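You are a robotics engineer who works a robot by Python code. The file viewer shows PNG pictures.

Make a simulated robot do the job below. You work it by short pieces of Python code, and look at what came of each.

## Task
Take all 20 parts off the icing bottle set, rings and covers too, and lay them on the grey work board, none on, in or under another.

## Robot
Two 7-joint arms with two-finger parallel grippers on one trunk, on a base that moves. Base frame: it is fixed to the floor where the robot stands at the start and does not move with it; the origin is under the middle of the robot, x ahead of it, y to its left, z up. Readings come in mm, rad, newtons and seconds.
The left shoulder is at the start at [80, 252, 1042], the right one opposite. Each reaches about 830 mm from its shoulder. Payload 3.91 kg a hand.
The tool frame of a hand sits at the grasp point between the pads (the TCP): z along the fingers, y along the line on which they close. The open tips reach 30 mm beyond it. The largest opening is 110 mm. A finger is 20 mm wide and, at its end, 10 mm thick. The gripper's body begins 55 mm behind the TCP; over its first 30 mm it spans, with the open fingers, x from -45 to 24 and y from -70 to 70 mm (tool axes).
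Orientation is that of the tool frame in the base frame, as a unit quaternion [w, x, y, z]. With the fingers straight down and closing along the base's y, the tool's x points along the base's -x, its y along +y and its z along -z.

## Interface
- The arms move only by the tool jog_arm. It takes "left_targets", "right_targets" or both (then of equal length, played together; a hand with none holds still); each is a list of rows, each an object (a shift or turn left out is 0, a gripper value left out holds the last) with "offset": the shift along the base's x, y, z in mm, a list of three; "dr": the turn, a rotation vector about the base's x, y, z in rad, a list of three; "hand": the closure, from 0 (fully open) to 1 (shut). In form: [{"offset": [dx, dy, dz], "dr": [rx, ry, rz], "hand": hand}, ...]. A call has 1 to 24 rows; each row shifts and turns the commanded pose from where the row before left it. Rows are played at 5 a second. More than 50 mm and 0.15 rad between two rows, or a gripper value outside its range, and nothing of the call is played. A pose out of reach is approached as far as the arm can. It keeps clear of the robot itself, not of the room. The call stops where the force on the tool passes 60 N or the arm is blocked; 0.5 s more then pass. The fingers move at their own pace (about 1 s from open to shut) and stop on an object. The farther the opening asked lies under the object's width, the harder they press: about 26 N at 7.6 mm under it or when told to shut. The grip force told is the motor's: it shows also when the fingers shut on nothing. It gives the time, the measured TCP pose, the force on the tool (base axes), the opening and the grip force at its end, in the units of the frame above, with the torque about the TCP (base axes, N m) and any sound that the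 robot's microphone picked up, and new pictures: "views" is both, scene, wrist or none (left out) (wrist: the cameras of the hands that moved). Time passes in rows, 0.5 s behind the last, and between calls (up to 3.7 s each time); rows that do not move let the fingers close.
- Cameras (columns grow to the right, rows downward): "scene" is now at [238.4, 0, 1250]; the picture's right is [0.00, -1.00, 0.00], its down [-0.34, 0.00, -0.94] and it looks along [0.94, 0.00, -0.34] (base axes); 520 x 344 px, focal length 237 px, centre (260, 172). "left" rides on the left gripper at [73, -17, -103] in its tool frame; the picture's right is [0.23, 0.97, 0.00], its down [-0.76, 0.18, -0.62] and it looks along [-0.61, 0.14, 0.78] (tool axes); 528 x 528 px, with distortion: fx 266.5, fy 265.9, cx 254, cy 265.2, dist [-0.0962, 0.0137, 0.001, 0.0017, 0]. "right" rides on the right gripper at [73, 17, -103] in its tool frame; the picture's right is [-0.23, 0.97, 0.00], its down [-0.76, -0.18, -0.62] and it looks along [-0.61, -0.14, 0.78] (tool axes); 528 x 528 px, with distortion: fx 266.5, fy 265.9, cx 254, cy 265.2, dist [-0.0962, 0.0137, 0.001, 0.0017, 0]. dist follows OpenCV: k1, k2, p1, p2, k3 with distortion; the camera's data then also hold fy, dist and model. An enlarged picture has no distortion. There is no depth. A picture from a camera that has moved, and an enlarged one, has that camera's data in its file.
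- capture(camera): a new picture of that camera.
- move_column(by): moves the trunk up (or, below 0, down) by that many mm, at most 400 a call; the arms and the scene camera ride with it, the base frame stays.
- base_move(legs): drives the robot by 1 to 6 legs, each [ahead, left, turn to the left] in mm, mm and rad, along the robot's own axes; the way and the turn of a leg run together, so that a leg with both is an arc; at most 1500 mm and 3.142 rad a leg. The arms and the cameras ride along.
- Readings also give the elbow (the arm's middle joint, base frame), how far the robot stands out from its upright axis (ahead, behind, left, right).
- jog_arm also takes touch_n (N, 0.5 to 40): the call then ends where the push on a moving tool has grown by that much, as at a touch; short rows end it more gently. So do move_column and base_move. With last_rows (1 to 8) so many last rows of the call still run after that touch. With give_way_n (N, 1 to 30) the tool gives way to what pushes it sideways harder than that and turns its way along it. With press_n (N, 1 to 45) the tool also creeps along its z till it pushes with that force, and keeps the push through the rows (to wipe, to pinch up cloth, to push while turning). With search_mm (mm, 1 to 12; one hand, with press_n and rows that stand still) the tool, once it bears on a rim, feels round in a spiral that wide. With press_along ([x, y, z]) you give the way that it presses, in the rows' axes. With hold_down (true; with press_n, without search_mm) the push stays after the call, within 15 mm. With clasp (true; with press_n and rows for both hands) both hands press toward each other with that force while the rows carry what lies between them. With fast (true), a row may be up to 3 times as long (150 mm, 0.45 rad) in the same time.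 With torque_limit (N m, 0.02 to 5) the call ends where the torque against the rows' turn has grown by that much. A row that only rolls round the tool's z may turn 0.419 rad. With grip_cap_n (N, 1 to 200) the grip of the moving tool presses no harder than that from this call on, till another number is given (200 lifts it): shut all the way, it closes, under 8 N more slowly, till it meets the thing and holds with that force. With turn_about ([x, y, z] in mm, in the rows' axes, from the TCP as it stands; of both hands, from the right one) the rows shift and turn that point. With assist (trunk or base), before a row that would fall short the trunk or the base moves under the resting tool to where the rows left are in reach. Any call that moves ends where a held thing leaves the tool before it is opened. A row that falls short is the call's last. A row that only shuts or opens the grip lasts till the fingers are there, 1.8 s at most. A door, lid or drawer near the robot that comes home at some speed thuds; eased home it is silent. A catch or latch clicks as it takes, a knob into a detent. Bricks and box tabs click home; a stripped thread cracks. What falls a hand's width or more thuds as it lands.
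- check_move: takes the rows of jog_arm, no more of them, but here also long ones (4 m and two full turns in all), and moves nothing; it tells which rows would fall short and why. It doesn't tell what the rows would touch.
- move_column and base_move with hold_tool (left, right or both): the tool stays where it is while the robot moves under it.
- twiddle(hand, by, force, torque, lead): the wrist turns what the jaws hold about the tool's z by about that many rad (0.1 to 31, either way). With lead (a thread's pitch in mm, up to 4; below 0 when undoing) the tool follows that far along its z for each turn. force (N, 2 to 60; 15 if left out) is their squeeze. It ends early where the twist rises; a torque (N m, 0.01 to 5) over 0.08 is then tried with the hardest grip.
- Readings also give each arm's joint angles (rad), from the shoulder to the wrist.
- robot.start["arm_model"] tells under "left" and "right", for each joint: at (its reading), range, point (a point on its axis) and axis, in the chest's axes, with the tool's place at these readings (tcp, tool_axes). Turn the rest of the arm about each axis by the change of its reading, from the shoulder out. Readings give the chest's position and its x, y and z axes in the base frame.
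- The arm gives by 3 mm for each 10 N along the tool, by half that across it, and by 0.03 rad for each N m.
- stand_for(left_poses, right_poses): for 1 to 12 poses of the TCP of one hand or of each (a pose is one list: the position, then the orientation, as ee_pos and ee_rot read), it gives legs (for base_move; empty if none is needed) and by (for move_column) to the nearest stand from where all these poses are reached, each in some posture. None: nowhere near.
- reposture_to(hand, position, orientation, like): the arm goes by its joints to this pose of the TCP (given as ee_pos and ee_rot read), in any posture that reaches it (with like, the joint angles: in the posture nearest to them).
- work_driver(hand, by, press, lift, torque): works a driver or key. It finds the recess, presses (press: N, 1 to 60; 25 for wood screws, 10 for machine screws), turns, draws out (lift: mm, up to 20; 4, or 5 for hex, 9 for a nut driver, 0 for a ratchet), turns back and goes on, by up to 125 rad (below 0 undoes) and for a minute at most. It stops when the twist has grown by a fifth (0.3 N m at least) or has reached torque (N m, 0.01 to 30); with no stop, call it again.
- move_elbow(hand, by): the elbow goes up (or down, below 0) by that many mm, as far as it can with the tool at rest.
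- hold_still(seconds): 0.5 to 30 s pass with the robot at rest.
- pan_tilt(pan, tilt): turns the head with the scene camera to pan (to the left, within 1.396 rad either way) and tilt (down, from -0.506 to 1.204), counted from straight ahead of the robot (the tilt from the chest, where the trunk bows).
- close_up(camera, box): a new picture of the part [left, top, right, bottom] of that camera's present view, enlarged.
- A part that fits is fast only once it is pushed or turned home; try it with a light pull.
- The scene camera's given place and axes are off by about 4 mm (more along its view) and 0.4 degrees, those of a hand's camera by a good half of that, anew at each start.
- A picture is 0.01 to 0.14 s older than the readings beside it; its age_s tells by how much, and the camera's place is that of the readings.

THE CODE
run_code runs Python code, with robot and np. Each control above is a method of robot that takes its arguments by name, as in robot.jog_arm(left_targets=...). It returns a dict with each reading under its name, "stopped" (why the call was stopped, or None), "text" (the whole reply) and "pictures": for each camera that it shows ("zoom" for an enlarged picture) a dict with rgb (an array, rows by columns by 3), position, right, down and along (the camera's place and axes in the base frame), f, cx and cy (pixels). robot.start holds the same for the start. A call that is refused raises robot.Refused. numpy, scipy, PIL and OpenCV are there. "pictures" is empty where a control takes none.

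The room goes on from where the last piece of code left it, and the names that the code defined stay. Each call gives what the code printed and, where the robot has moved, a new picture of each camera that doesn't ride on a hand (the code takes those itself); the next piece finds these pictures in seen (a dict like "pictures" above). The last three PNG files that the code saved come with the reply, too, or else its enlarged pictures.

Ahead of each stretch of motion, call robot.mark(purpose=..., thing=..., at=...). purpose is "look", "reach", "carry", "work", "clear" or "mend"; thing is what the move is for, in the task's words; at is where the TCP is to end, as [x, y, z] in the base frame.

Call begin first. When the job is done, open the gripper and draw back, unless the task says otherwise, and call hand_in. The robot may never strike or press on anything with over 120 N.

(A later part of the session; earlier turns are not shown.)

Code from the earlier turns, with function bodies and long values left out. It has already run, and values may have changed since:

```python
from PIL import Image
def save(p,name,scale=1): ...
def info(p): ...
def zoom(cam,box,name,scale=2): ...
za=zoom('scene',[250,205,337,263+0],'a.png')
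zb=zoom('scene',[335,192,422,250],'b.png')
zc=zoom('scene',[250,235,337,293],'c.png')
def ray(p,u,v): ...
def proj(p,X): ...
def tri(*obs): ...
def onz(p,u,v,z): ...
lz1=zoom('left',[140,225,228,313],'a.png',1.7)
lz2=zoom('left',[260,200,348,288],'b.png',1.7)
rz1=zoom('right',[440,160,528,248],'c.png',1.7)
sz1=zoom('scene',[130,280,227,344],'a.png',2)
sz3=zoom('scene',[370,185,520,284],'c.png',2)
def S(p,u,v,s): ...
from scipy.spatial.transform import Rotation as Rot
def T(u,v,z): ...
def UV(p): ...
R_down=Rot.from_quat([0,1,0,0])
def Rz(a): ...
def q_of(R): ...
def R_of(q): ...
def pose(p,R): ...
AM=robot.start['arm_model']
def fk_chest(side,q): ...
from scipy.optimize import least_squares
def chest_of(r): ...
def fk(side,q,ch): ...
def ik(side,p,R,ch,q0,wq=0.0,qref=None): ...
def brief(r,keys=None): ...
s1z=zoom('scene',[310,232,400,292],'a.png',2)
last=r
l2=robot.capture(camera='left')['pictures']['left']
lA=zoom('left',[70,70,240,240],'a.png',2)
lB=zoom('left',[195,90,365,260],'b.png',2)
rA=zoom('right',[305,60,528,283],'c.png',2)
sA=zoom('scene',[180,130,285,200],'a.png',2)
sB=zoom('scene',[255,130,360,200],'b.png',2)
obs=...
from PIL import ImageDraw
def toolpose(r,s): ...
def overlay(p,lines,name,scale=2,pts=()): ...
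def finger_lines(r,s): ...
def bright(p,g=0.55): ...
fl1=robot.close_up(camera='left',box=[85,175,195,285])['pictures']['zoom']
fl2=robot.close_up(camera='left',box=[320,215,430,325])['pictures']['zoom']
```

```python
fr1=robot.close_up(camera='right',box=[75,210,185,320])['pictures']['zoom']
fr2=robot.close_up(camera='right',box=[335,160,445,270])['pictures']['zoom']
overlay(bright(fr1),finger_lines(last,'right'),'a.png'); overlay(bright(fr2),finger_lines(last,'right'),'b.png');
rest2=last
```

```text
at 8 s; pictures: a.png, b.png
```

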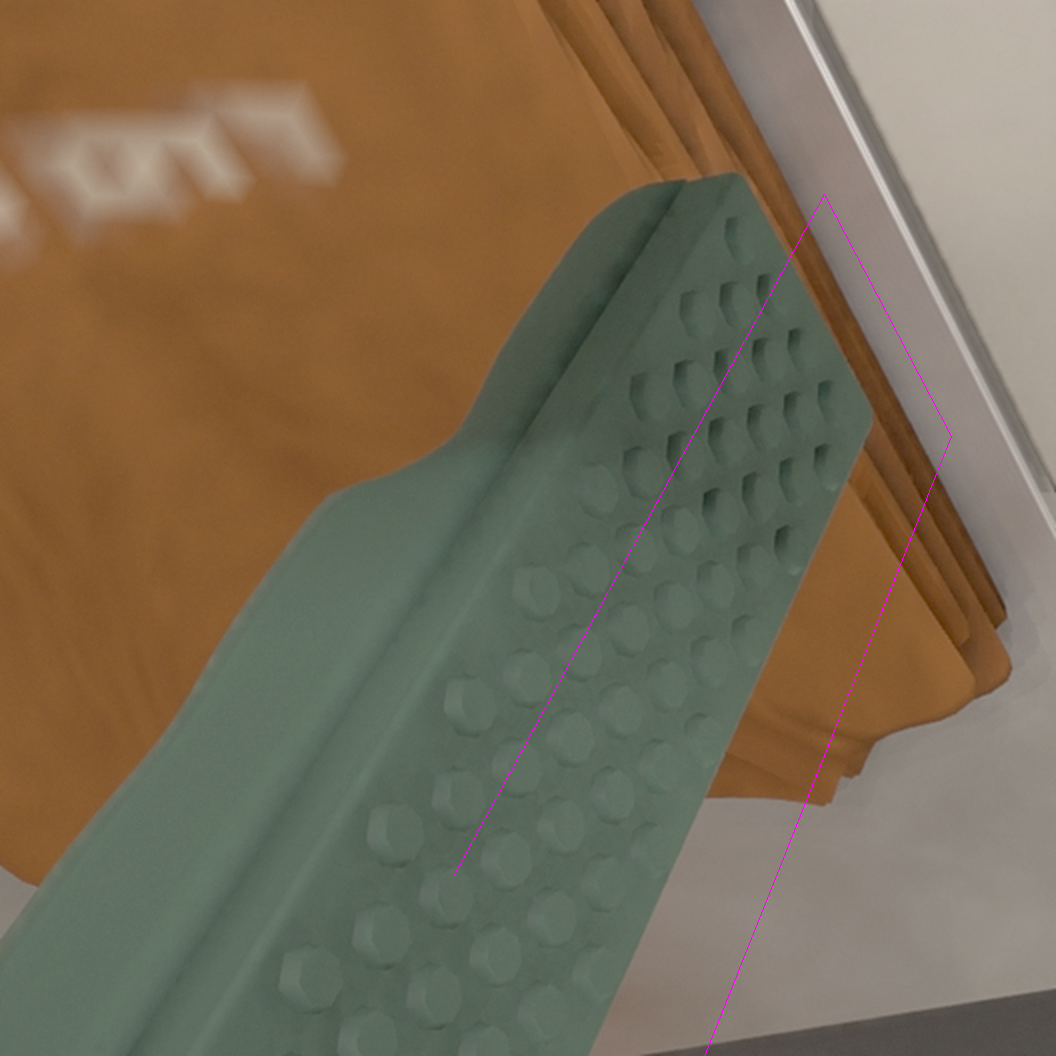

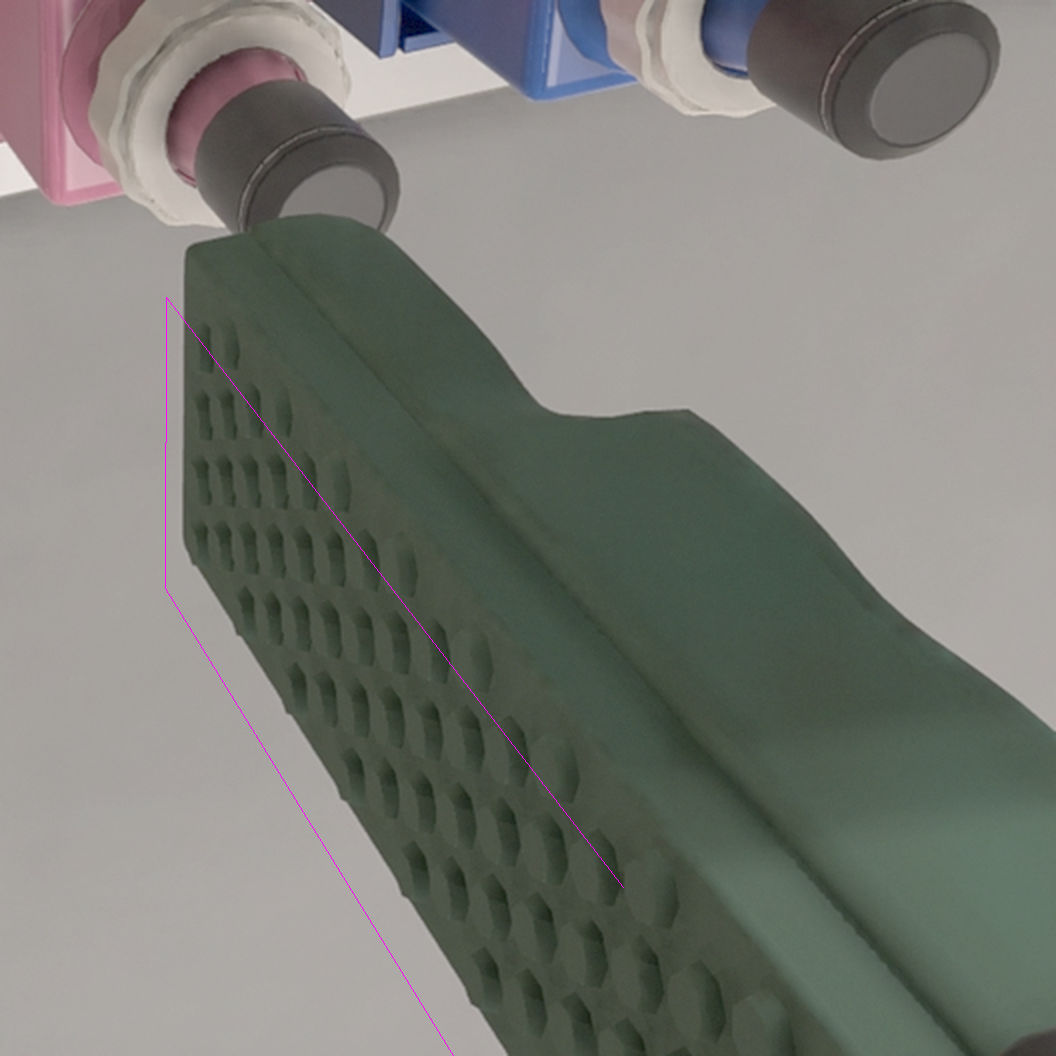

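```python
def camR(p):
    M=np.array([p['right'],p['down'],p['along']],float).T
    return Rot.from_matrix(M).as_matrix()
def corr(p,e,n=None):
    q=dict(p); R=camR(p); pos=np.array(p['position'],float)+R@e[:3]; R=R@Rot.from_rotvec(e[3:6]).as_matrix()
    if n is not None: pos=pos+n[:3]; R=Rot.from_rotvec(n[3:]).as_matrix()@R
    q['position']=pos; q['right'],q['down'],q['along']=R.T; return q
for s,p in (('left',fl1),('right',fr1)):
    tp,tR=toolpose(rest2,s); print(s,tR.inv().apply(np.array(p['position'])-tp), (tR.inv().as_matrix()@camR(p)).T.round(4).tolist())
FING=[('left',S(fl1,723,188,2),1,-1),('left',S(fl1,721,470,2),-1,-1),('left',S(fl2,298,175,2),1,1),('left',S(fl2,171,410,2),-1,1),
      ('right',S(fr1,739,168,2),1,-1),('right',S(fr1,875,417,2),-1,-1),('right',S(fr2,185,246,2),1,1),('right',S(fr2,184,545,2),-1,1)]
FLINE=[('left',S(fl1,384,1050,2),-1),('left',S(fl2,438,1050,2),1),('right',S(fr1,590,1050,2),-1),('right',S(fr2,507,1050,2),1)]
OBS=[] # (point, cam, view id, (p,u,v))
camof={'l':'left','l2':'left','r':'right','s':'scene'}
for n,o in obs.items():
    for k,v in o.items(): OBS.append((n,camof[k],camof[k]+'2',v))
OBS+=[('green','scene','scene0',S(zb,192,152,2)),('blue','scene','scene0',S(zb,510,114,2)),('red','scene','scene0',S(za,511,79,2)),('pink','scene','scene0',S(zb,811,79,2)),
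      ('green','scene','scene1',S(s1z,291,164,2)),('blue','scene','scene1',S(s1z,551,124,2)),('pink','scene','scene1',S(s1z,800,85,2)),
      ('plNL','scene','scene0',S(zc,339,580,2)),('plNL','left','left0',S(lz1,599,292,1.7)),('plNR','scene','scene0',S(sz3,355,506,2)),
      ('bNL','left','left0',S(lz2,429,378,1.7)),('bNL','right','right0',S(rz1,649,411,1.7)),('bNL','scene','scene0',S(sz1,447,464,2))]
def BA(verbose=True):
    global CE,PT
    names=sorted({o[0] for o in OBS}); views=sorted({o[2] for o in OBS}); cams=['left','right','scene']
    X0=np.array([tri(*[o[3] for o in OBS if o[0]==n])[0] for n in names])
    sc=np.array([1,1,1,.001,.001,.001])
    def unpack(x):
        ce={c:x[6*i:6*i+6]*sc for i,c in enumerate(cams)}; g=x[18:21]; k=21
        vn={v:x[k+6*i:k+6*i+6]*sc for i,v in enumerate(views)}; k+=6*len(views)
        return ce,g,vn,{n:X0[i]+x[k+3*i:k+3*i+3] for i,n in enumerate(names)}
    def f(x,rep=False):
        ce,g,vn,P=unpack(x); e=[]
        for c in cams: e+=list(ce[c]/(np.array([2.5,2.5,3.5,.005,.005,.005])*(1.6 if c=='scene' else 1)))
        e+=[g[0]/0.5,(g[1]-0.4)/0.4,g[2]/0.5]
        for v in views: e+=list(vn[v]/(np.array([.5,.5,.5,.0012,.0012,.0012])*(1.5 if v[-1] in '01' and len(v)<7 else 1)))
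        for s,(p,u,v),sx,sy in FING:
            tp,tR=toolpose(rest2,s); X=tp+tR.apply([sx*(10+g[0]),sy*(55+g[1]),30+g[2]])
            d=proj(corr(p,ce[s]),X)[0]-[u,v]; e+=list(d/1.5)
            if rep: print('fing',s,d)
        for s,(p,u,v),sy in FLINE:
            tp,tR=toolpose(rest2,s); a,b=proj(corr(p,ce[s]),[tp+tR.apply([-(10+g[0]),sy*(55+g[1]),z]) for z in (30,-30)])
            t=(b-a)/np.linalg.norm(b-a); d=t[0]*(v-a[1])-t[1]*(u-a[0]); e.append(d/2)
            if rep: print('line',s,d)
        for n,c,vw,(p,u,v) in OBS:
            d=proj(corr(p,ce[c],vn[vw]),P[n])[0]-[u,v]; e+=list(d/(0.8 if n in COL else 1.3))
            if rep and np.abs(d).max()>1.5: print(n,vw,d)
        return np.array(e)
    s=least_squares(f,np.zeros(21+6*len(views)+3*len(names)))
    CE,g,vn,PT=unpack(s.x)
    if verbose:
        f(s.x,True); print('cost',s.cost,'g',g)
        for c in cams: print(c,CE[c][:3],np.degrees(CE[c][3:]))
        for v in views: print(v,vn[v][:3],vn[v][3:]*1000)
    for n in names: print(n,PT[n],UV(PT[n]))
COL=['red','yellow','green','blue','pink']
BA()
```

```text
left [  73.04  -17.4  -104.  ] [[0.2286, 0.9735, 0.0011], [-0.7618, 0.1796, -0.6224], [-0.6061, 0.1415, 0.7827]]
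right [  73.69   15.91 -103.32] [[-0.2271, 0.9739, -0.0032], [-0.7612, -0.1796, -0.6232], [-0.6075, -0.1392, 0.782]]
fing left [ 0.03 -0.46]
fing left [0.05 0.18]
fing left [-0.33  0.46]
fing left [-0.05  0.14]
fing right [0.02 0.57]
fing right [-0.29 -0.56]
fing right [ 0.1 -0.7]
fing right [-0.55  0.2 ]
line left 0.0065404074317427785
line left 0.24293662352525303
line right 0.9051105425293144
line right 0.29787793645627403
sockG right2 [-0.59 -1.7 ]
cost 10.145485306298998 g [-0.3   0.66 -0.18]
left [-0.92 -2.03 -1.29] [ 0.01 -0.02  0.08]
right [2.36 0.91 6.62] [-0.09 -0.02  0.02]
scene [-2.36  2.19 -1.68] [-0.14  0.14  0.14]
left0 [ 0.18 -0.05  0.1 ] [ 0.15 -0.58 -0.57]
left2 [-0.35 -0.05 -0.15] [-0.16  0.48  0.44]
right0 [-0.1   0.12  0.05] [0.45 0.18 0.47]
right2 [ 0.41 -0.02  0.14] [ 0.08 -0.54 -0.58]
scene0 [-0.21 -0.04  0.03] [-0.76 -0.05 -0.29]
scene1 [ 0.   -0.19 -0.03] [-0.49  0.07 -0.26]
scene2 [-0.    0.14 -0.07] [ 0.53  0.17 -0.27]
bNL [554.61 166.56 830.67] [ -2.97   0.76 830.67]
blue [ 745.72 -282.34  984.58] [477.2   87.25 984.58]
green [ 729.73 -211.91  984.73] [404.97  87.32 984.73]
pink [ 761.38 -352.64  984.53] [549.22  86.88 984.53]
plNL [639.81 -38.67 838.07] [216.08  38.18 838.07]
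plNR [ 723.15 -407.41  837.05] [594.11  37.43 837.05]
red [698.19 -71.51 984.8 ] [261.07  87.79 984.8 ]
sockG [ 700.11 -193.49  838.55] [380.43  62.54 838.55]
yellow [ 714.21 -141.63  984.34] [333.    87.82 984.34]
at 8 s; pictures: none, as the robot has not moved
```

```python
yaw0=0.2215
def Ryaw(a): return Rz(yaw0+a)*R_down
cmd={s:toolpose(last,s) for s in ('left','right')}
grip={'left':0.0,'right':0.0}
def hand_of(w): return float(np.clip(1-w/110.,0,1))
def make_rows(side,wps,vmax=42.,wmax=0.14,rad=25.,start=None,n=None,ease=True):
    """wps: list of (pos, R or None, width or None); corners are rounded; returns rows."""
    p0,R0=start if start is not None else cmd[side]
    P=[np.array(p0,float)];Rs=[R0];H=[grip[side]]
    for w in wps:
        P.append(np.array(w[0],float)); Rs.append(w[1] if len(w)>1 and w[1] is not None else Rs[-1]); H.append(hand_of(w[2]) if len(w)>2 and w[2] is not None else H[-1])
    # state: position, accumulated rotation vector, closure
    rv=[np.zeros(3)]
    for a,b in zip(Rs[:-1],Rs[1:]): rv.append(rv[-1]+(b*a.inv()).as_rotvec())
    Q=np.array([np.r_[p,r,h] for p,r,h in zip(P,rv,H)])
    dense=[Q[0]]
    for i in range(1,len(Q)-1):
        la=np.linalg.norm(Q[i,:3]-Q[i-1,:3]); lb=np.linalg.norm(Q[i+1,:3]-Q[i,:3])
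        fa=min(rad/max(la,1e-6),0.5); fb=min(rad/max(lb,1e-6),0.5)
        A=Q[i]+(Q[i-1]-Q[i])*fa; B=Q[i]+(Q[i+1]-Q[i])*fb
        for t in np.linspace(0,1,9): dense.append((1-t)**2*A+2*t*(1-t)*Q[i]+t*t*B)
    dense.append(Q[-1]); D=np.array(dense)
    dl=np.maximum(np.linalg.norm(np.diff(D[:,:3],axis=0),axis=1)/vmax,np.linalg.norm(np.diff(D[:,3:6],axis=0),axis=1)/wmax)+1e-6
    s=np.r_[0,np.cumsum(dl)]
    if n is None: n=max(1,int(np.ceil(s[-1]+(1.2 if ease else 0)-1e-3)))
    wt=np.ones(n)
    if ease and n>=3: wt[0]=0.55; wt[-1]=0.35; wt[-2]=0.9 if n>3 else 1
    ss=np.r_[0,np.cumsum(wt)]/wt.sum()*s[-1]
    X=np.stack([np.interp(ss,s,D[:,k]) for k in range(7)],1)
    Rk=[Rot.from_rotvec(x[3:6])*R0 for x in X]; Rk[-1]=Rs[-1]
    return [dict(offset=[float(v) for v in X[k+1,:3]-X[k,:3]],dr=[float(v) for v in (Rk[k+1]*Rk[k].inv()).as_rotvec()],hand=float(np.clip(X[k+1,6],0,1))) for k in range(n)]
def still(h,n=1): return [dict(offset=[0.,0.,0.],dr=[0.,0.,0.],hand=float(h)) for _ in range(n)]
def end_of(side,rows,start=None):
    p,R=start if start is not None else cmd[side]; p=p.copy()
    for w in rows: p=p+np.array(w.get('offset',[0,0,0])); R=Rot.from_rotvec(w.get('dr',[0,0,0]))*R
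    return p,R
LOG=[]
def play(side,rows,quiet=False,**kw):
    global last
    r=robot.jog_arm(**{side+'_targets':rows},**kw); last=r; LOG.append(r)
    p,R=end_of(side,rows); mp,mR=toolpose(r,side)
    hs=[w['hand'] for w in rows if 'hand' in w]
    if hs: grip[side]=hs[-1]
    err=mp-p; er=(mR*R.inv()).as_rotvec()
    cmd[side]=(mp,mR) if r['stopped'] else (p,R)
    yw=((mR*Ryaw(0).inv()).as_rotvec())[2]
    print(f"{side} t={r['t']} rows={len(rows)} stop={r['stopped']} uv={UV(mp)} yaw={yw:.2f} err={err} {er*1000} F={r[side+'_ft_force']} M={r[side+'_ft_torque']} w={r[side+'_width']} g={r[side+'_gripper_force']}")
    if not quiet: print('   q',r[side+'_joint angles'],'chest',r['chest position'])
    known=('left_','right_','t:','trunk','robot x','stands','chest','head')
    for ln in r['text'].split('\n'):
        if not ln.startswith(known): print('  >',ln)
    return r
def mark(purpose,thing,at): robot.mark(purpose=purpose,thing=thing,at=[float(x) for x in at])
def AX(c,z): return np.array([PT[c][0],PT[c][1],z])
rows=make_rows('left',[(AX('red',1075),Ryaw(0),42),(AX('red',1032),None,40)])
print(len(rows)); print(robot.check_move(left_targets=rows)['text'])
rows_r=make_rows('right',[(AX('pink',1075),Ryaw(0),42),(AX('pink',964),None,40)])
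print(robot.check_move(right_targets=rows_r)['text'])
```

```text
6
every row is in reach
every row is in reach
at 8 s; pictures: scene
```

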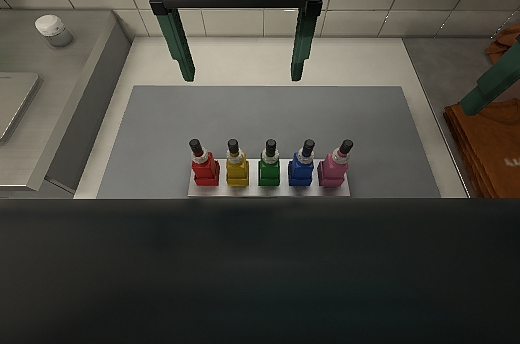

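```python
mark('reach','red cover',AX('red',996))
r=play('left',rows)
l3=robot.capture(camera='left')['pictures']['left']; save(l3,'a.png',1.7)
lC=zoom('left',[165,130,345,310],'b.png',2)
tp,tR=toolpose(r,'left'); print(tR.inv().apply(np.array(lC['position'])-tp))
```

```text
left t=9.8 rows=6 stop=None uv=[ 260.75   86.85 1030.8 ] yaw=0.00 err=[-0.99  0.11 -1.2 ] [-1.77 -2.21  2.91] F=[-0.5, 0.4, 0.1] M=[-0.02, 0.03, 0.0] w=40.3 g=0.1
   q [2.009, 0.641, -1.602, 2.107, -1.494, 1.552, -1.681] chest [370.8, -275.0, 1206.4]
  > left joints allow a turn about the tool's z of: [1.222, -4.712]
[  74.01  -17.45 -104.79]
at 10 s; pictures: scene, a.png, b.png
```

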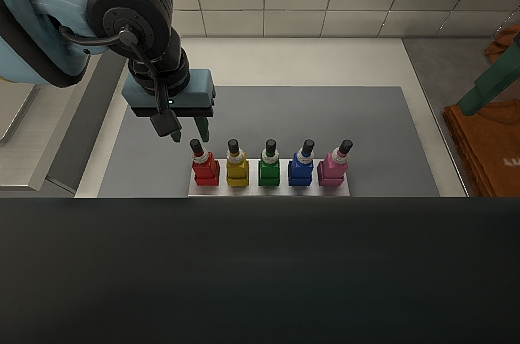

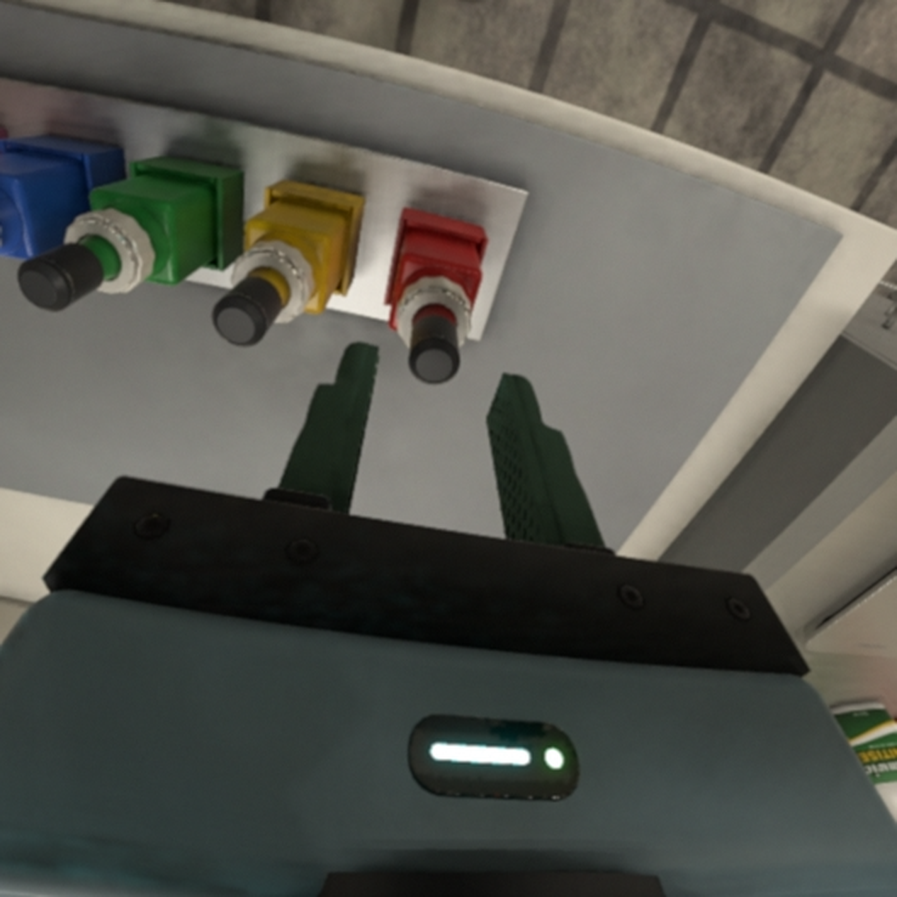

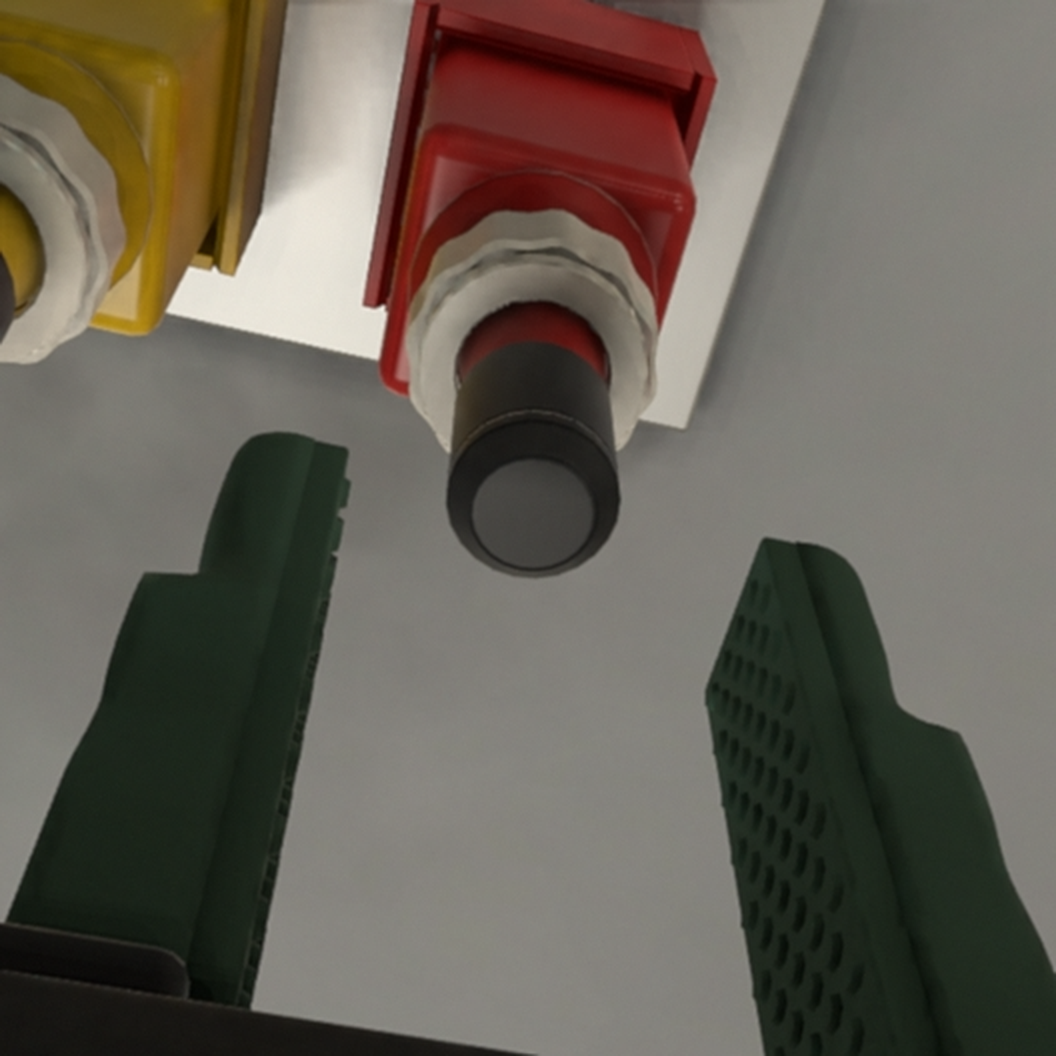

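```python
lD=zoom('left',[0,70,215,285],'a.png',2)
lE=zoom('left',[280,90,528,338],'b.png',2)
OBS+=[('red','left','left3',S(lC,532,513,2))]
for n in ('yellow','green','sockG'): print(n,(proj(corr(lD,CE['left']),PT[n])[0]+.5)*2-.5)
for n in ('plNL','bNL'): print(n,(proj(corr(lE,CE['left']),PT[n])[0]+.5)*2-.5)
print('red',(proj(corr(lC,CE['left']),PT['red'])[0]+.5)*2-.5)
```

```text
yellow [735.16 643.29]
green [180.2  524.93]
sockG [736.55 239.63]
plNL [115.03 176.61]
bNL [897.56 226.2 ]
red [529.32 513.99]
at 10 s; pictures: a.png, b.png
```

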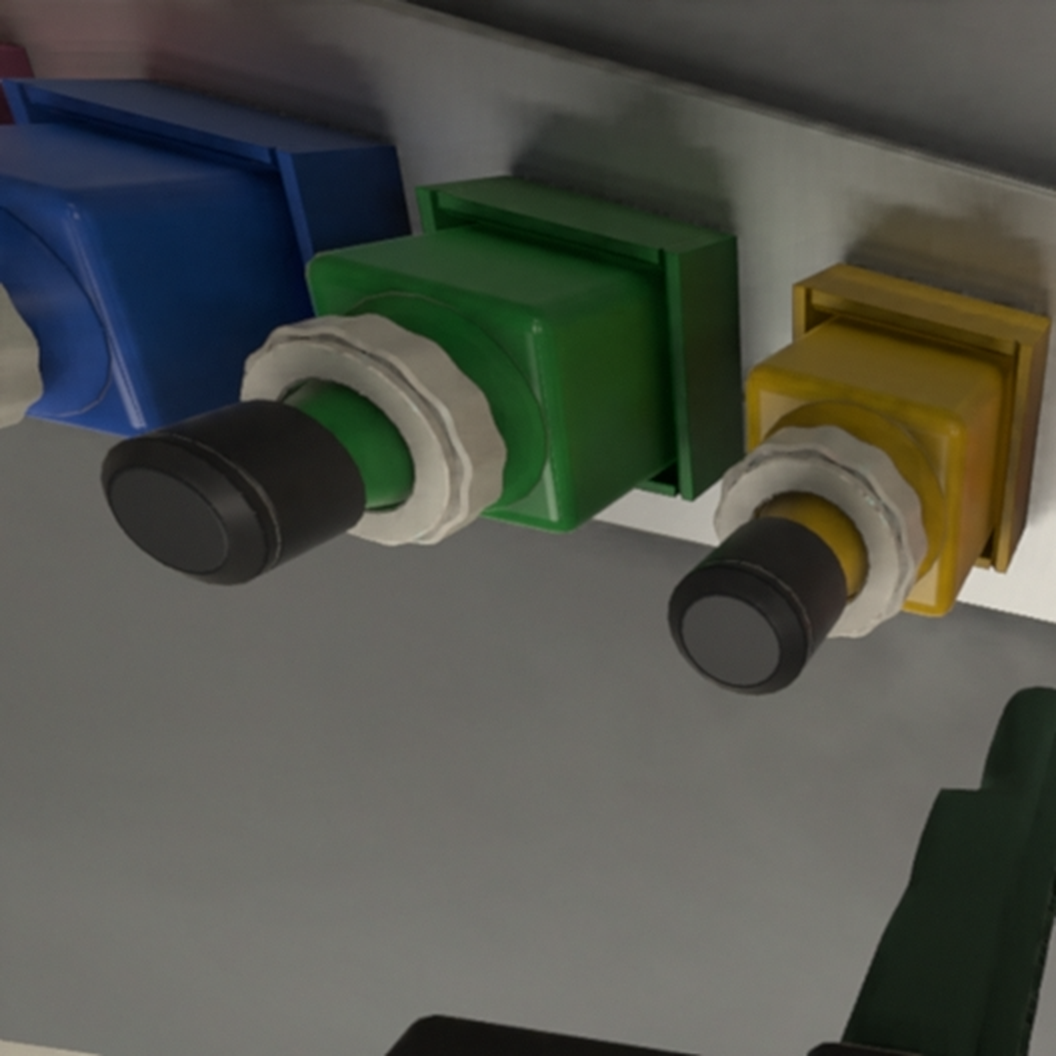

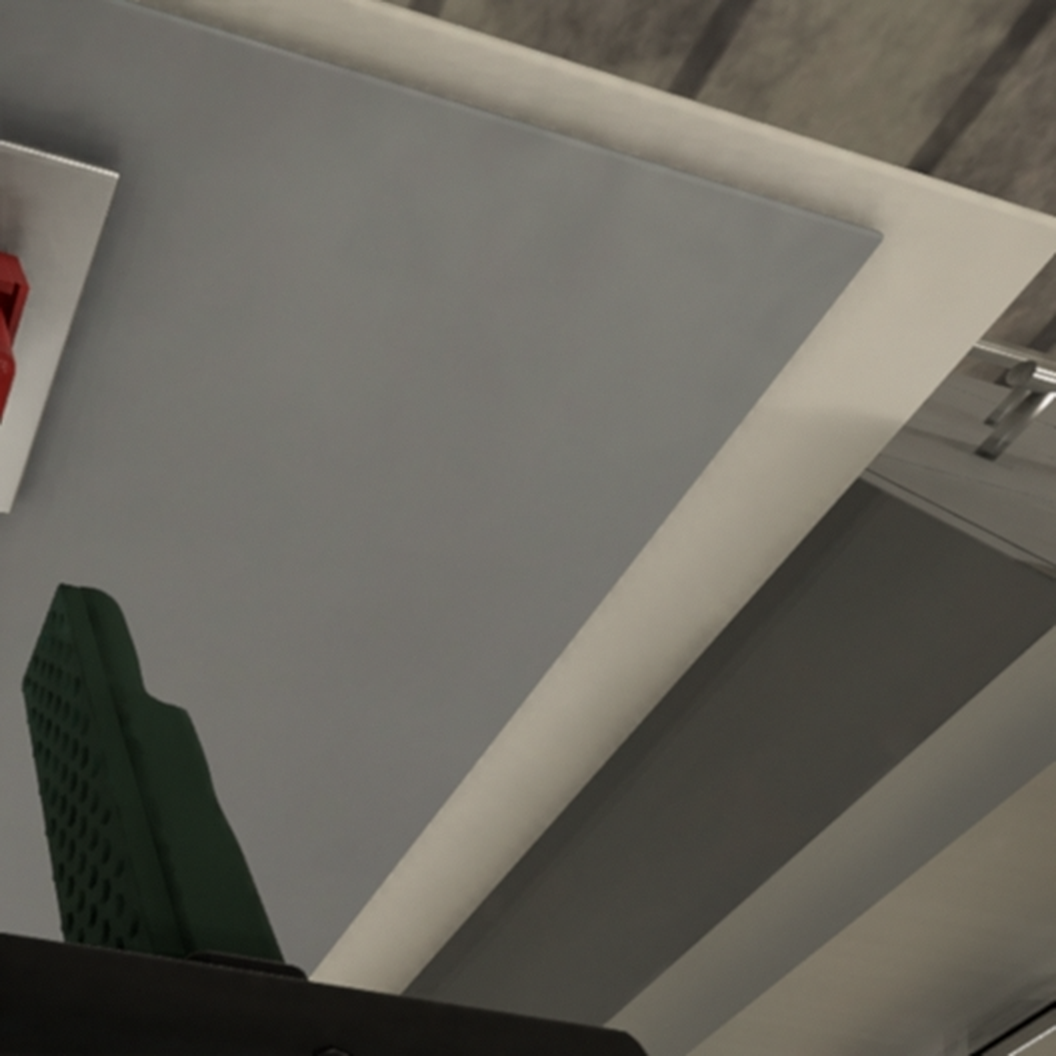

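```python
OBS+=[('yellow','left','left3',S(lD,730,641,2)),('green','left','left3',S(lD,169,521,2)),('sockG','left','left3',S(lD,737,236,2)),
      ('plNL','left','left3',S(lE,119,175,2)),('bNL','left','left3',S(lE,885,235,2)),('bNL','left','left2',S(l2,791,249,1.7))]
BA()
def circ(c,z,r,n=48): a=np.linspace(0,2*np.pi,n+1); return np.stack([c[0]+r*np.cos(a),c[1]+r*np.sin(a),np.full(n+1,z)],1)
def sq(c,z,h): return np.array([np.r_[c[:2],z]+Rz(yaw0).apply([a*h,b*h,0]) for a,b in [(1,1),(1,-1),(-1,-1),(-1,1),(1,1)]])
c=PT['red']; zt=c[2]
M=[circ(c,zt,6.5),circ(c,zt-3,9.7),circ(c,zt-25,9.7),circ(c,zt-37,10),circ(c,zt-37,15.5),circ(c,zt-41,17),circ(c,zt-52,17),sq(c,zt-66,19.5),sq(c,zt-112,24.5),sq(c,zt-146,24.5)]
overlay(corr(za,CE['scene']),M,'a.png'); overlay(corr(lC,CE['left']),M,'b.png');
```

```text
fing left [-0.01 -0.63]
fing left [-0.14  0.15]
fing left [-0.31  0.57]
fing left [-0.11  0.25]
fing right [0.08 0.6 ]
fing right [-0.24 -0.52]
fing right [-0.03 -0.72]
fing right [-0.64  0.18]
line left 0.20841365830432323
line left 0.6984835711426314
line right 0.8751896633935985
line right 0.32232781497847895
sockG right2 [-0.77 -1.79]
cost 14.362183458776569 g [-0.31  0.61 -0.18]
left [-1.14 -2.02 -1.11] [0.03 0.06 0.08]
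right [2.37 0.94 6.72] [-0.07 -0.03  0.02]
scene [-1.77  1.85 -2.26] [-0.17  0.06  0.13]
left0 [ 0.26 -0.15  0.19] [ 0.1  -0.9  -1.08]
left2 [-0.52 -0.19  0.22] [-0.06  0.67  0.18]
left3 [ 0.3   0.1  -0.47] [-0.06 -0.04  0.49]
right0 [ 0.01 -0.11 -0.09] [-0.52  0.13 -0.22]
right2 [0.27 0.18 0.28] [ 0.6  -0.37 -0.26]
scene0 [-0.36 -0.03  0.2 ] [-0.7  -0.34 -0.46]
scene1 [ 0.05 -0.28  0.02] [-0.63 -0.16 -0.49]
scene2 [-0.04  0.16 -0.16] [ 0.64  0.44 -0.15]
bNL [556.7  168.02 827.47] [ -3.93   3.12 827.47]
blue [ 745.36 -282.2   985.13] [476.98  86.93 985.13]
green [ 729.32 -211.9   985.4 ] [404.87  86.92 985.4 ]
pink [ 760.96 -352.34  985.14] [548.84  86.54 985.14]
plNL [639.29 -38.44 838.73] [215.73  37.72 838.73]
plNR [ 722.78 -407.    837.65] [593.63  37.15 837.65]
red [697.8  -71.44 985.32] [260.92  87.43 985.32]
sockG [ 699.72 -193.15  838.66] [380.01  62.23 838.66]
yellow [ 713.64 -141.75  985.38] [332.99  87.23 985.38]
at 10 s; pictures: a.png, b.png
```

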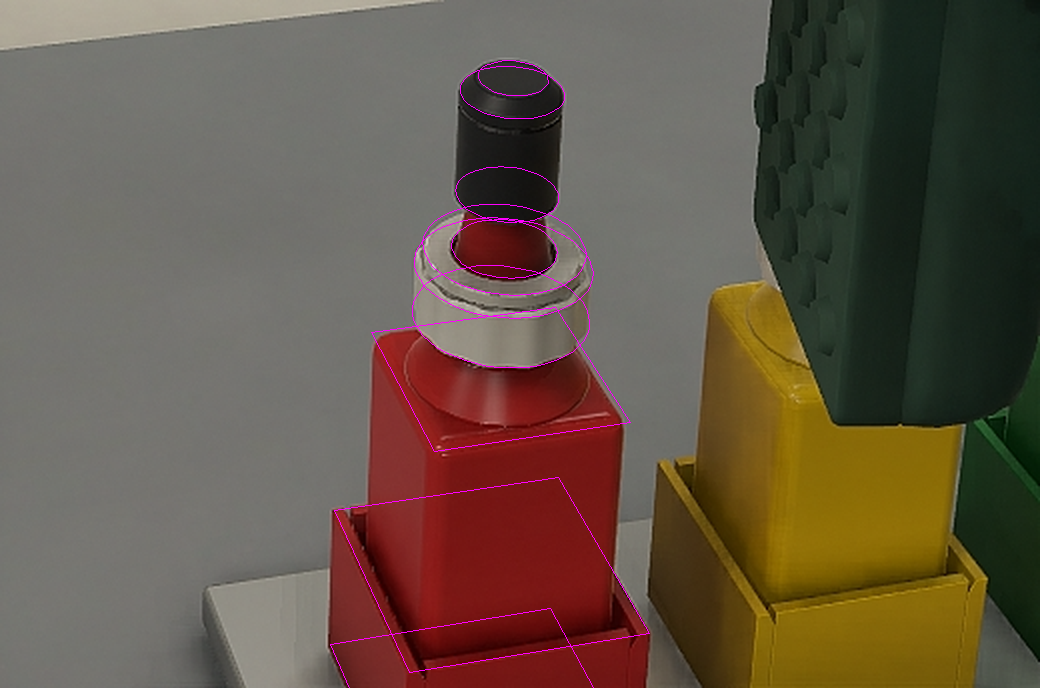

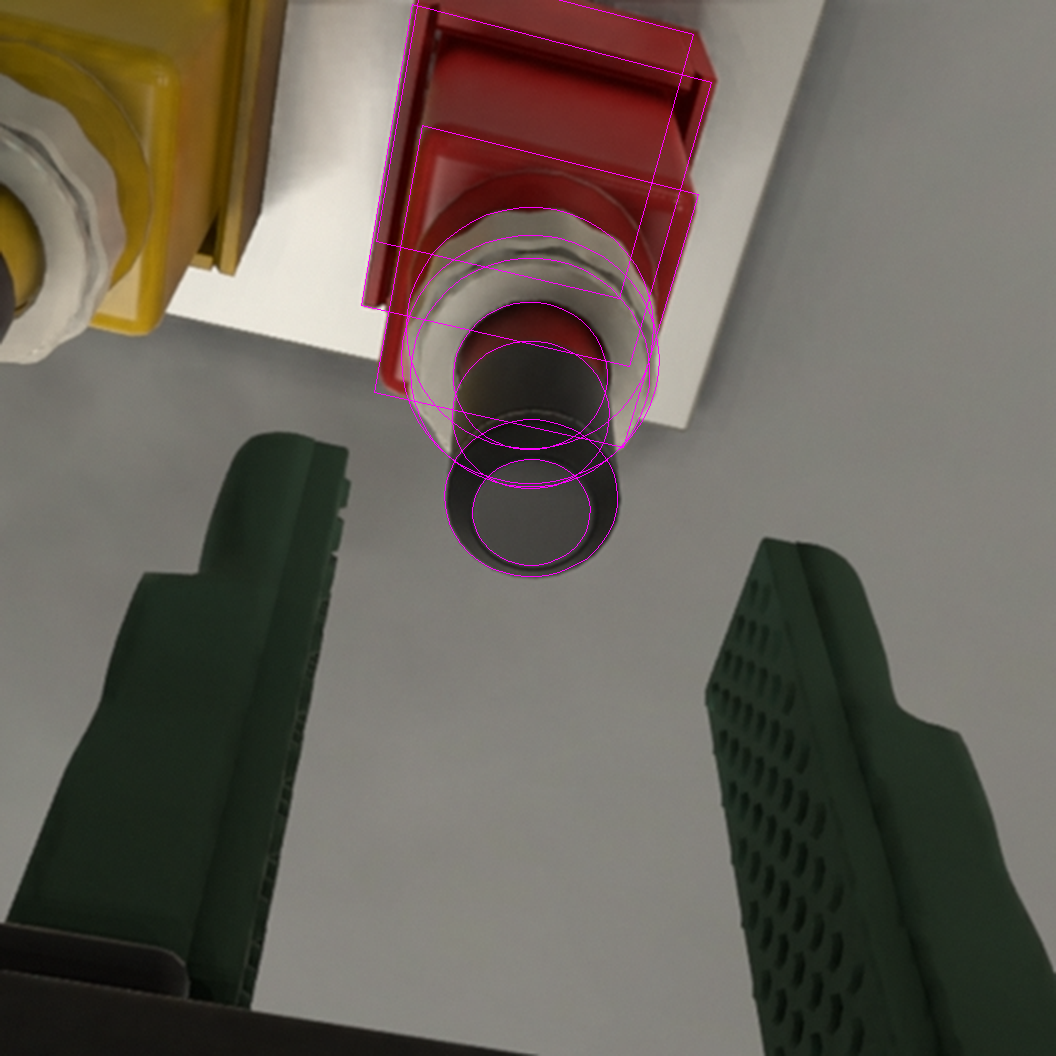

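```python
zBoard=828.3
rows=make_rows('left',[(AX('red',994.5),None,30)],vmax=20)+still(1.0,1)
r=play('left',rows)
lF=zoom('left',[165,150,345,330],'a.png',1.5)
mark('work','red cover',AX('red',1006.5))
rows=[dict(offset=[0,0,d],dr=[0,0,0],hand=1.0) for d in (2,3,3,4)]
r=play('left',rows,touch_n=25)
lG=zoom('left',[165,150,345,330],'b.png',1.5)
sG=zoom('scene',[165,125,270,195],'c.png',2)
```

```text
left t=11.4 rows=5 stop=None uv=[261.54  85.85 995.7 ] yaw=0.00 err=[-1.4  -0.96  1.2 ] [0.   0.   2.91] F=[0.5, -0.9, 0.1] M=[0.01, 0.02, 0.02] w=18.7 g=26.0
   q [1.967, 0.637, -1.662, 2.114, -1.569, 1.496, -1.672] chest [371.4, -275.2, 1202.4]
  > left joints allow a turn about the tool's z of: [1.222, -4.538]
left t=12.6 rows=4 stop=None uv=[ 261.89   86.9  1008.9 ] yaw=0.00 err=[-0.3  -1.06  2.4 ] [0.   0.   2.91] F=[0.3, 0.7, -1.0] M=[-0.01, 0.0, -0.03] w=18.7 g=25.4
   q [1.988, 0.639, -1.641, 2.112, -1.539, 1.515, -1.676] chest [371.4, -275.2, 1202.4]
  > left joints allow a turn about the tool's z of: [1.222, -4.712]
at 13 s; pictures: scene, a.png, b.png, c.png
```

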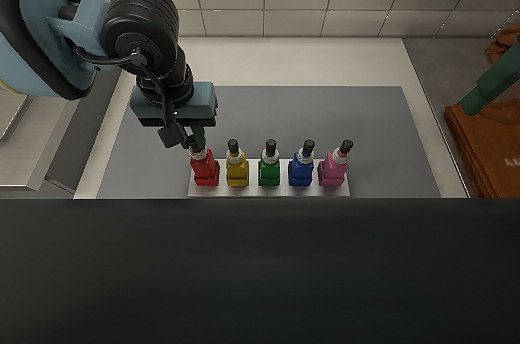

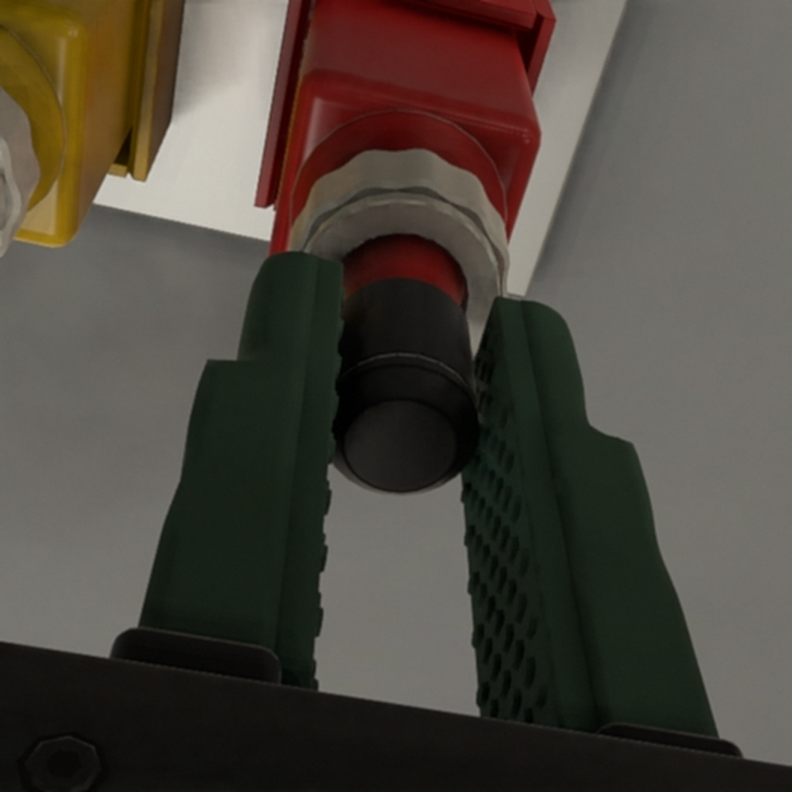

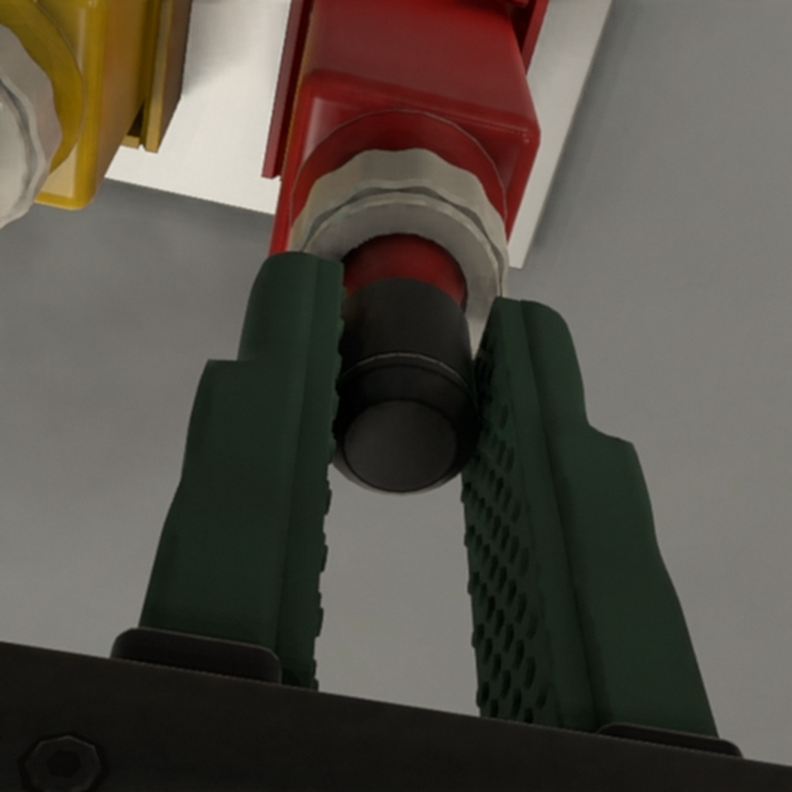

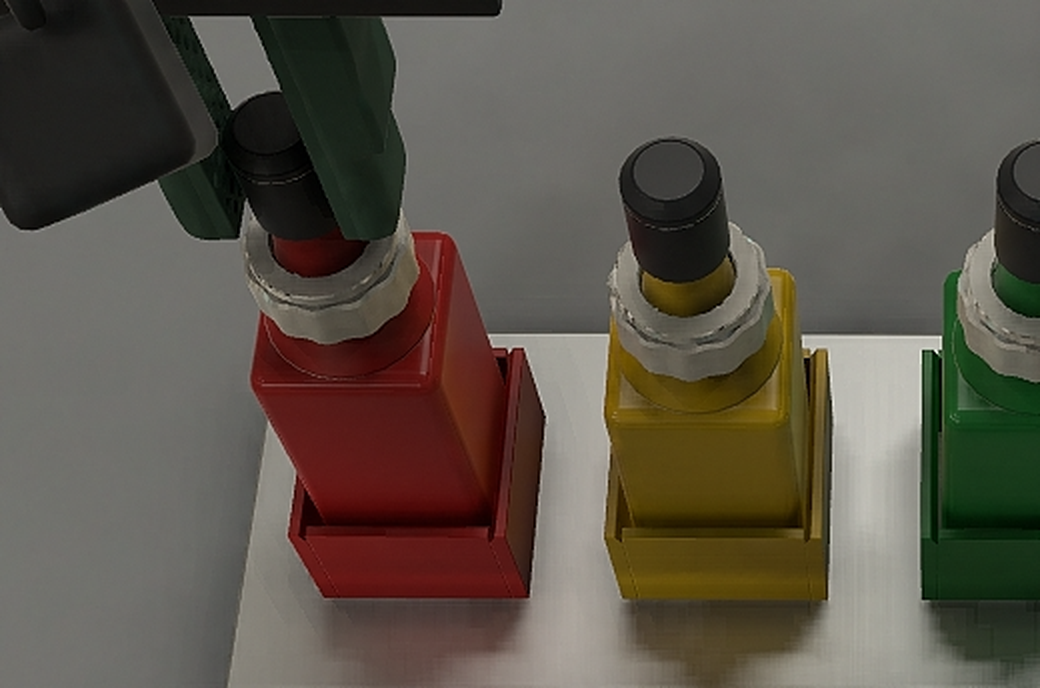

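```python
Vs=np.array([np.cos(yaw0),np.sin(yaw0),0]); Ls=np.array([-np.sin(yaw0),np.cos(yaw0),0]); Zs=np.array([0,0,1.])
phi=np.radians(35)
Rh=Rot.from_rotvec(Ls*-(np.pi/2-phi))*Ryaw(0); zh=Rh.apply([0,0,1]); print('holder z',zh,'x',Rh.apply([1,0,0]))
def HP(c,back=0): return AX(c,909)-14*Vs-back*zh
ch=chest_of(last); qr=np.array(last['right_joint angles'])
print('model check',fk('right',qr,ch)[0],last['right_ee_pos'])
for c in COL:
    for q0 in ([0.8,1.0,0.8,1.8,-0.8,-1.2,0],[0.8,1.0,0.8,1.8,2.3,1.2,0],qr):
        q,e,m,el=ik('right',HP(c),Rh,ch,np.array(q0)); print(c,q,round(e,1),round(m,2),UV(el).round())
rows_r=make_rows('right',[(HP('blue',60)+[0,0,90],Rh,60),(HP('red',60)+[0,0,10],None,52),(HP('red',55),None,52)],rad=60)
print(len(rows_r)); print(robot.check_move(right_targets=rows_r)['text'])
```

```text
holder z [ 0.8   0.18 -0.57] x [-0.56 -0.13 -0.82]
model check [ 724.46 -488.97 1181.8 ] [723.9, -488.4, 1182.2]
red [ 0.61 -0.25 -1.19  1.77 -0.74 -1.66  1.  ] 0.0 0.15 [ 530. -166.  893.]
red [ 2.09 -0.4   2.57  2.51  2.49  1.98  0.54] 393.8 0.0 [ 523.   56. 1225.]
red [-1.15  2.57  1.12  2.41  0.38 -1.24  2.  ] 230.9 0.0 [ 796.   38. 1203.]
yellow [ 0.45 -0.12 -1.06  2.01 -0.78 -1.58  0.83] 0.0 0.28 [ 573. -209.  871.]
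yellow [ 2.09 -0.4   2.57  2.51  2.56  1.95  0.56] 329.9 0.0 [ 523.   56. 1223.]
yellow [-1.15  2.57  1.06  2.44  0.34 -1.33  2.05] 174.2 0.0 [ 797.   38. 1201.]
green [ 0.33  0.   -0.92  2.21 -0.73 -1.5   0.7 ] 0.0 0.3 [ 615. -246.  862.]
green [ 2.08 -0.4   2.57  2.51  2.64  1.91  0.59] 266.8 0.0 [ 523.   56. 1221.]
green [-1.15  2.57  0.98  2.46  0.29 -1.43  2.11] 119.6 0.0 [ 798.   37. 1199.]
blue [ 0.23  0.13 -0.75  2.37 -0.6  -1.43  0.61] 0.0 0.14 [ 661. -275.  863.]
blue [ 2.08 -0.4   2.57  2.51  2.72  1.87  0.61] 204.2 0.0 [ 523.   56. 1219.]
blue [-1.15  2.57  0.87  2.49  0.21 -1.53  2.18] 67.2 0.0 [ 800.   37. 1196.]
pink [ 0.14  0.28 -0.54  2.49 -0.41 -1.35  0.56] 0.1 0.03 [ 715. -299.  873.]
pink [ 2.07 -0.4   2.57  2.51  2.81  1.82  0.63] 142.5 0.0 [ 523.   56. 1217.]
pink [-1.15  2.57  0.71  2.51  0.09 -1.63  2.27] 18.5 0.0 [ 803.   35. 1193.]
14
right hand would fall short: row 3, 4, 5, 6, 7, 8, 11, 12, 13, 14 (row 3: joint 4 at its end (1 is at the shoulder); short by 12.0 mm and 0.052 rad; the last pose is in reach with the trunk moved by 50.0 mm; with assist the robot looks for a place from which the rows are in reach)
at 13 s; pictures: scene
```

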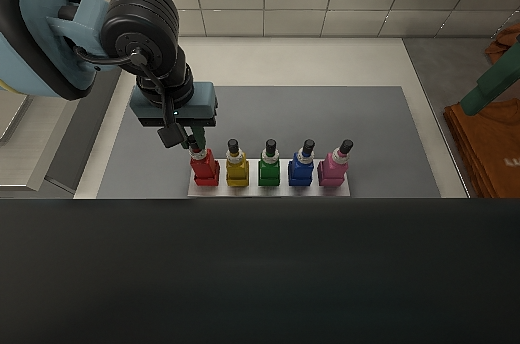

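```python
def RH(phi,yw=0): return Rz(yw)*Rot.from_rotvec(Ls*-(np.pi/2-phi))*Ryaw(0)
def one(side,p,R):
    p0,R0=cmd[side]
    return robot.check_move(**{side+'_targets':[dict(offset=[float(x) for x in p-p0],dr=[float(x) for x in (R*R0.inv()).as_rotvec()])]})['text']
for ph in (35,42):
  R=RH(np.radians(ph)); z=R.apply([0,0,1])
  for shift in (0,50,90):
    for c in ('red','green','pink'):
        ps=[pose(AX(c,909)-14*Vs+shift*Vs-b*z,R) for b in (0,48)]
        print(ph,shift,c,robot.stand_for(right_poses=ps)['text'].replace('\n',' '))
```

```text
35 0 red legs: [[-75.0, 0.0, 0.0]] by: 0.0
35 0 green legs: [] by: 0.0
35 0 pink legs: [[-75.0, 0.0, 0.0]] by: 0.0
35 50 red legs: [] by: 0.0
35 50 green legs: [] by: 0.0
35 50 pink legs: [[-75.0, 0.0, 0.0]] by: 0.0
35 90 red legs: [] by: 0.0
35 90 green legs: [] by: 0.0
35 90 pink legs: [] by: 0.0
42 0 red legs: [[-75.0, 0.0, 0.0]] by: 0.0
42 0 green legs: [] by: 0.0
42 0 pink legs: [[-75.0, 0.0, 0.0]] by: 0.0
42 50 red legs: [] by: 0.0
42 50 green legs: [] by: 0.0
42 50 pink legs: [] by: 0.0
42 90 red legs: [[0.0, 75.0, 0.0]] by: 0.0
42 90 green legs: [] by: 0.0
42 90 pink legs: [] by: 0.0
at 13 s; pictures: scene
```

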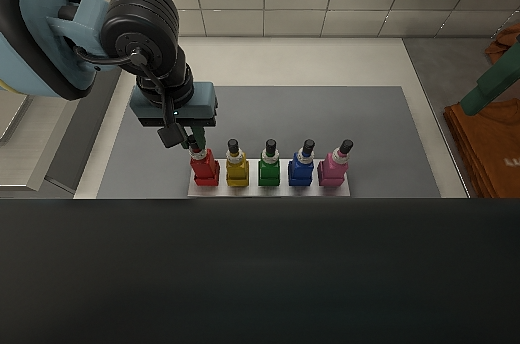

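```python
ph=np.radians(36); R=RH(ph); z=R.apply([0,0,1])
for sx in (60,80,100,120):
    out=[]
    for sy in (0,30,60):
        ps=[pose(AX(c,909)-14*Vs+sx*Vs-sy*Ls-b*z,R) for b in (0,50) for c in ('red','pink')]
        rr=robot.stand_for(right_poses=ps); out.append(rr['text'].replace('\n',' '))
    print(sx,out)
def ik_sw(side,p,R,ch,q0,sw):
    rg=np.array(AM[side]['range']); Rm=R.as_matrix(); sg=1 if side=='left' else -1
    def f(q):
        pp,RR,pts=fk(side,q,ch)
        a=pts[5]-pts[1]; a/=np.linalg.norm(a); e=pts[3]-pts[1]; e-=a*(a@e)
        d=-Zs+a*(a@Zs); d/=np.linalg.norm(d); o=np.cross(a,d)*sg
        ang=np.arctan2(e@o,e@d)
        return np.r_[pp-p,300*Rot.from_matrix(RR@Rm.T).as_rotvec(),100*((ang-sw+np.pi)%(2*np.pi)-np.pi)]
    s=least_squares(f,q0,max_nfev=50); pp,RR,pts=fk(side,s.x,ch)
    return s.x,np.linalg.norm(s.fun),np.min(np.minimum(s.x-rg[:,0],rg[:,1]-s.x)),pts[3]
sh=90*Vs-30*Ls
for c in ('red','pink'):
    q=np.array([0.61,-0.25,-1.19,1.77,-0.74,-1.66,1.]) if c=='red' else np.array([0.14,0.28,-0.54,2.4,-0.41,-1.35,0.56])
    for sw in (0,0.4,0.8,1.2,1.6,2.0):
        q,e,m,el=ik_sw('right',AX(c,909)-14*Vs+sh,R,ch,q,sw); print(c,sw,q,round(e,1),round(m,2),UV(el-sh).round())
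```

```text
60 ['legs: [] by: 0.0', 'legs: [[-75.0, 75.0, 0.0]] by: 0.0', 'legs: [[-75.0, 75.0, 0.0]] by: 0.0']
80 ['legs: [] by: 0.0', 'legs: [] by: 0.0', 'legs: [] by: 0.0']
100 ['legs: [[0.0, 75.0, 0.0]] by: 0.0', 'legs: [[0.0, 75.0, 0.0]] by: 0.0', 'legs: [] by: 0.0']
120 ['legs: [[0.0, 75.0, 0.0]] by: 0.0', 'legs: [[0.0, 75.0, 0.0]] by: 0.0', 'legs: [[0.0, 75.0, 0.0]] by: 0.0']
red 0 [ 0.6  -0.31 -0.88  1.68 -0.71 -1.42  0.78] 0.0 0.1 [ 486. -252.  899.]
red 0.4 [ 0.84 -0.15 -1.1   1.68 -0.47 -1.6   1.04] 0.0 0.25 [ 532. -181.  915.]
red 0.8 [ 1.11 -0.05 -1.35  1.68 -0.19 -1.7   1.33] 0.0 0.31 [ 561. -113.  961.]
red 1.2 [ 1.4  -0.03 -1.62  1.68  0.11 -1.71  1.64] 0.0 0.3 [ 568.  -60. 1028.]
red 1.6 [ 1.68 -0.08 -1.89  1.68  0.39 -1.63  1.94] 0.0 0.32 [ 552.  -29. 1108.]
red 2.0 [ 1.94 -0.2  -2.13  1.68  0.65 -1.48  2.21] 0.0 0.2 [ 515.  -26. 1186.]
pink 0 [ 0.28  0.01 -0.22  2.28 -0.19 -1.29  0.19] 0.0 0.23 [ 607. -339.  862.]
pink 0.4 [ 0.4   0.35 -0.44  2.28 -0.14 -1.35  0.57] 0.0 0.23 [ 710. -303.  880.]
pink 0.8 [ 0.62  0.64 -0.74  2.28 -0.08 -1.39  0.95] 0.0 0.23 [ 791. -251.  932.]
pink 1.2 [ 1.01  0.84 -1.2   2.28 -0.   -1.41  1.33] 0.0 0.23 [ 837. -189. 1010.]
pink 1.6 [ 1.54  0.87 -1.8   2.28  0.07 -1.39  1.71] 0.0 0.23 [ 843. -127. 1101.]
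pink 2.0 [ 1.98  0.7  -2.31  2.28  0.14 -1.35  2.09] 0.0 0.23 [ 805.  -76. 1191.]
at 13 s; pictures: scene
```

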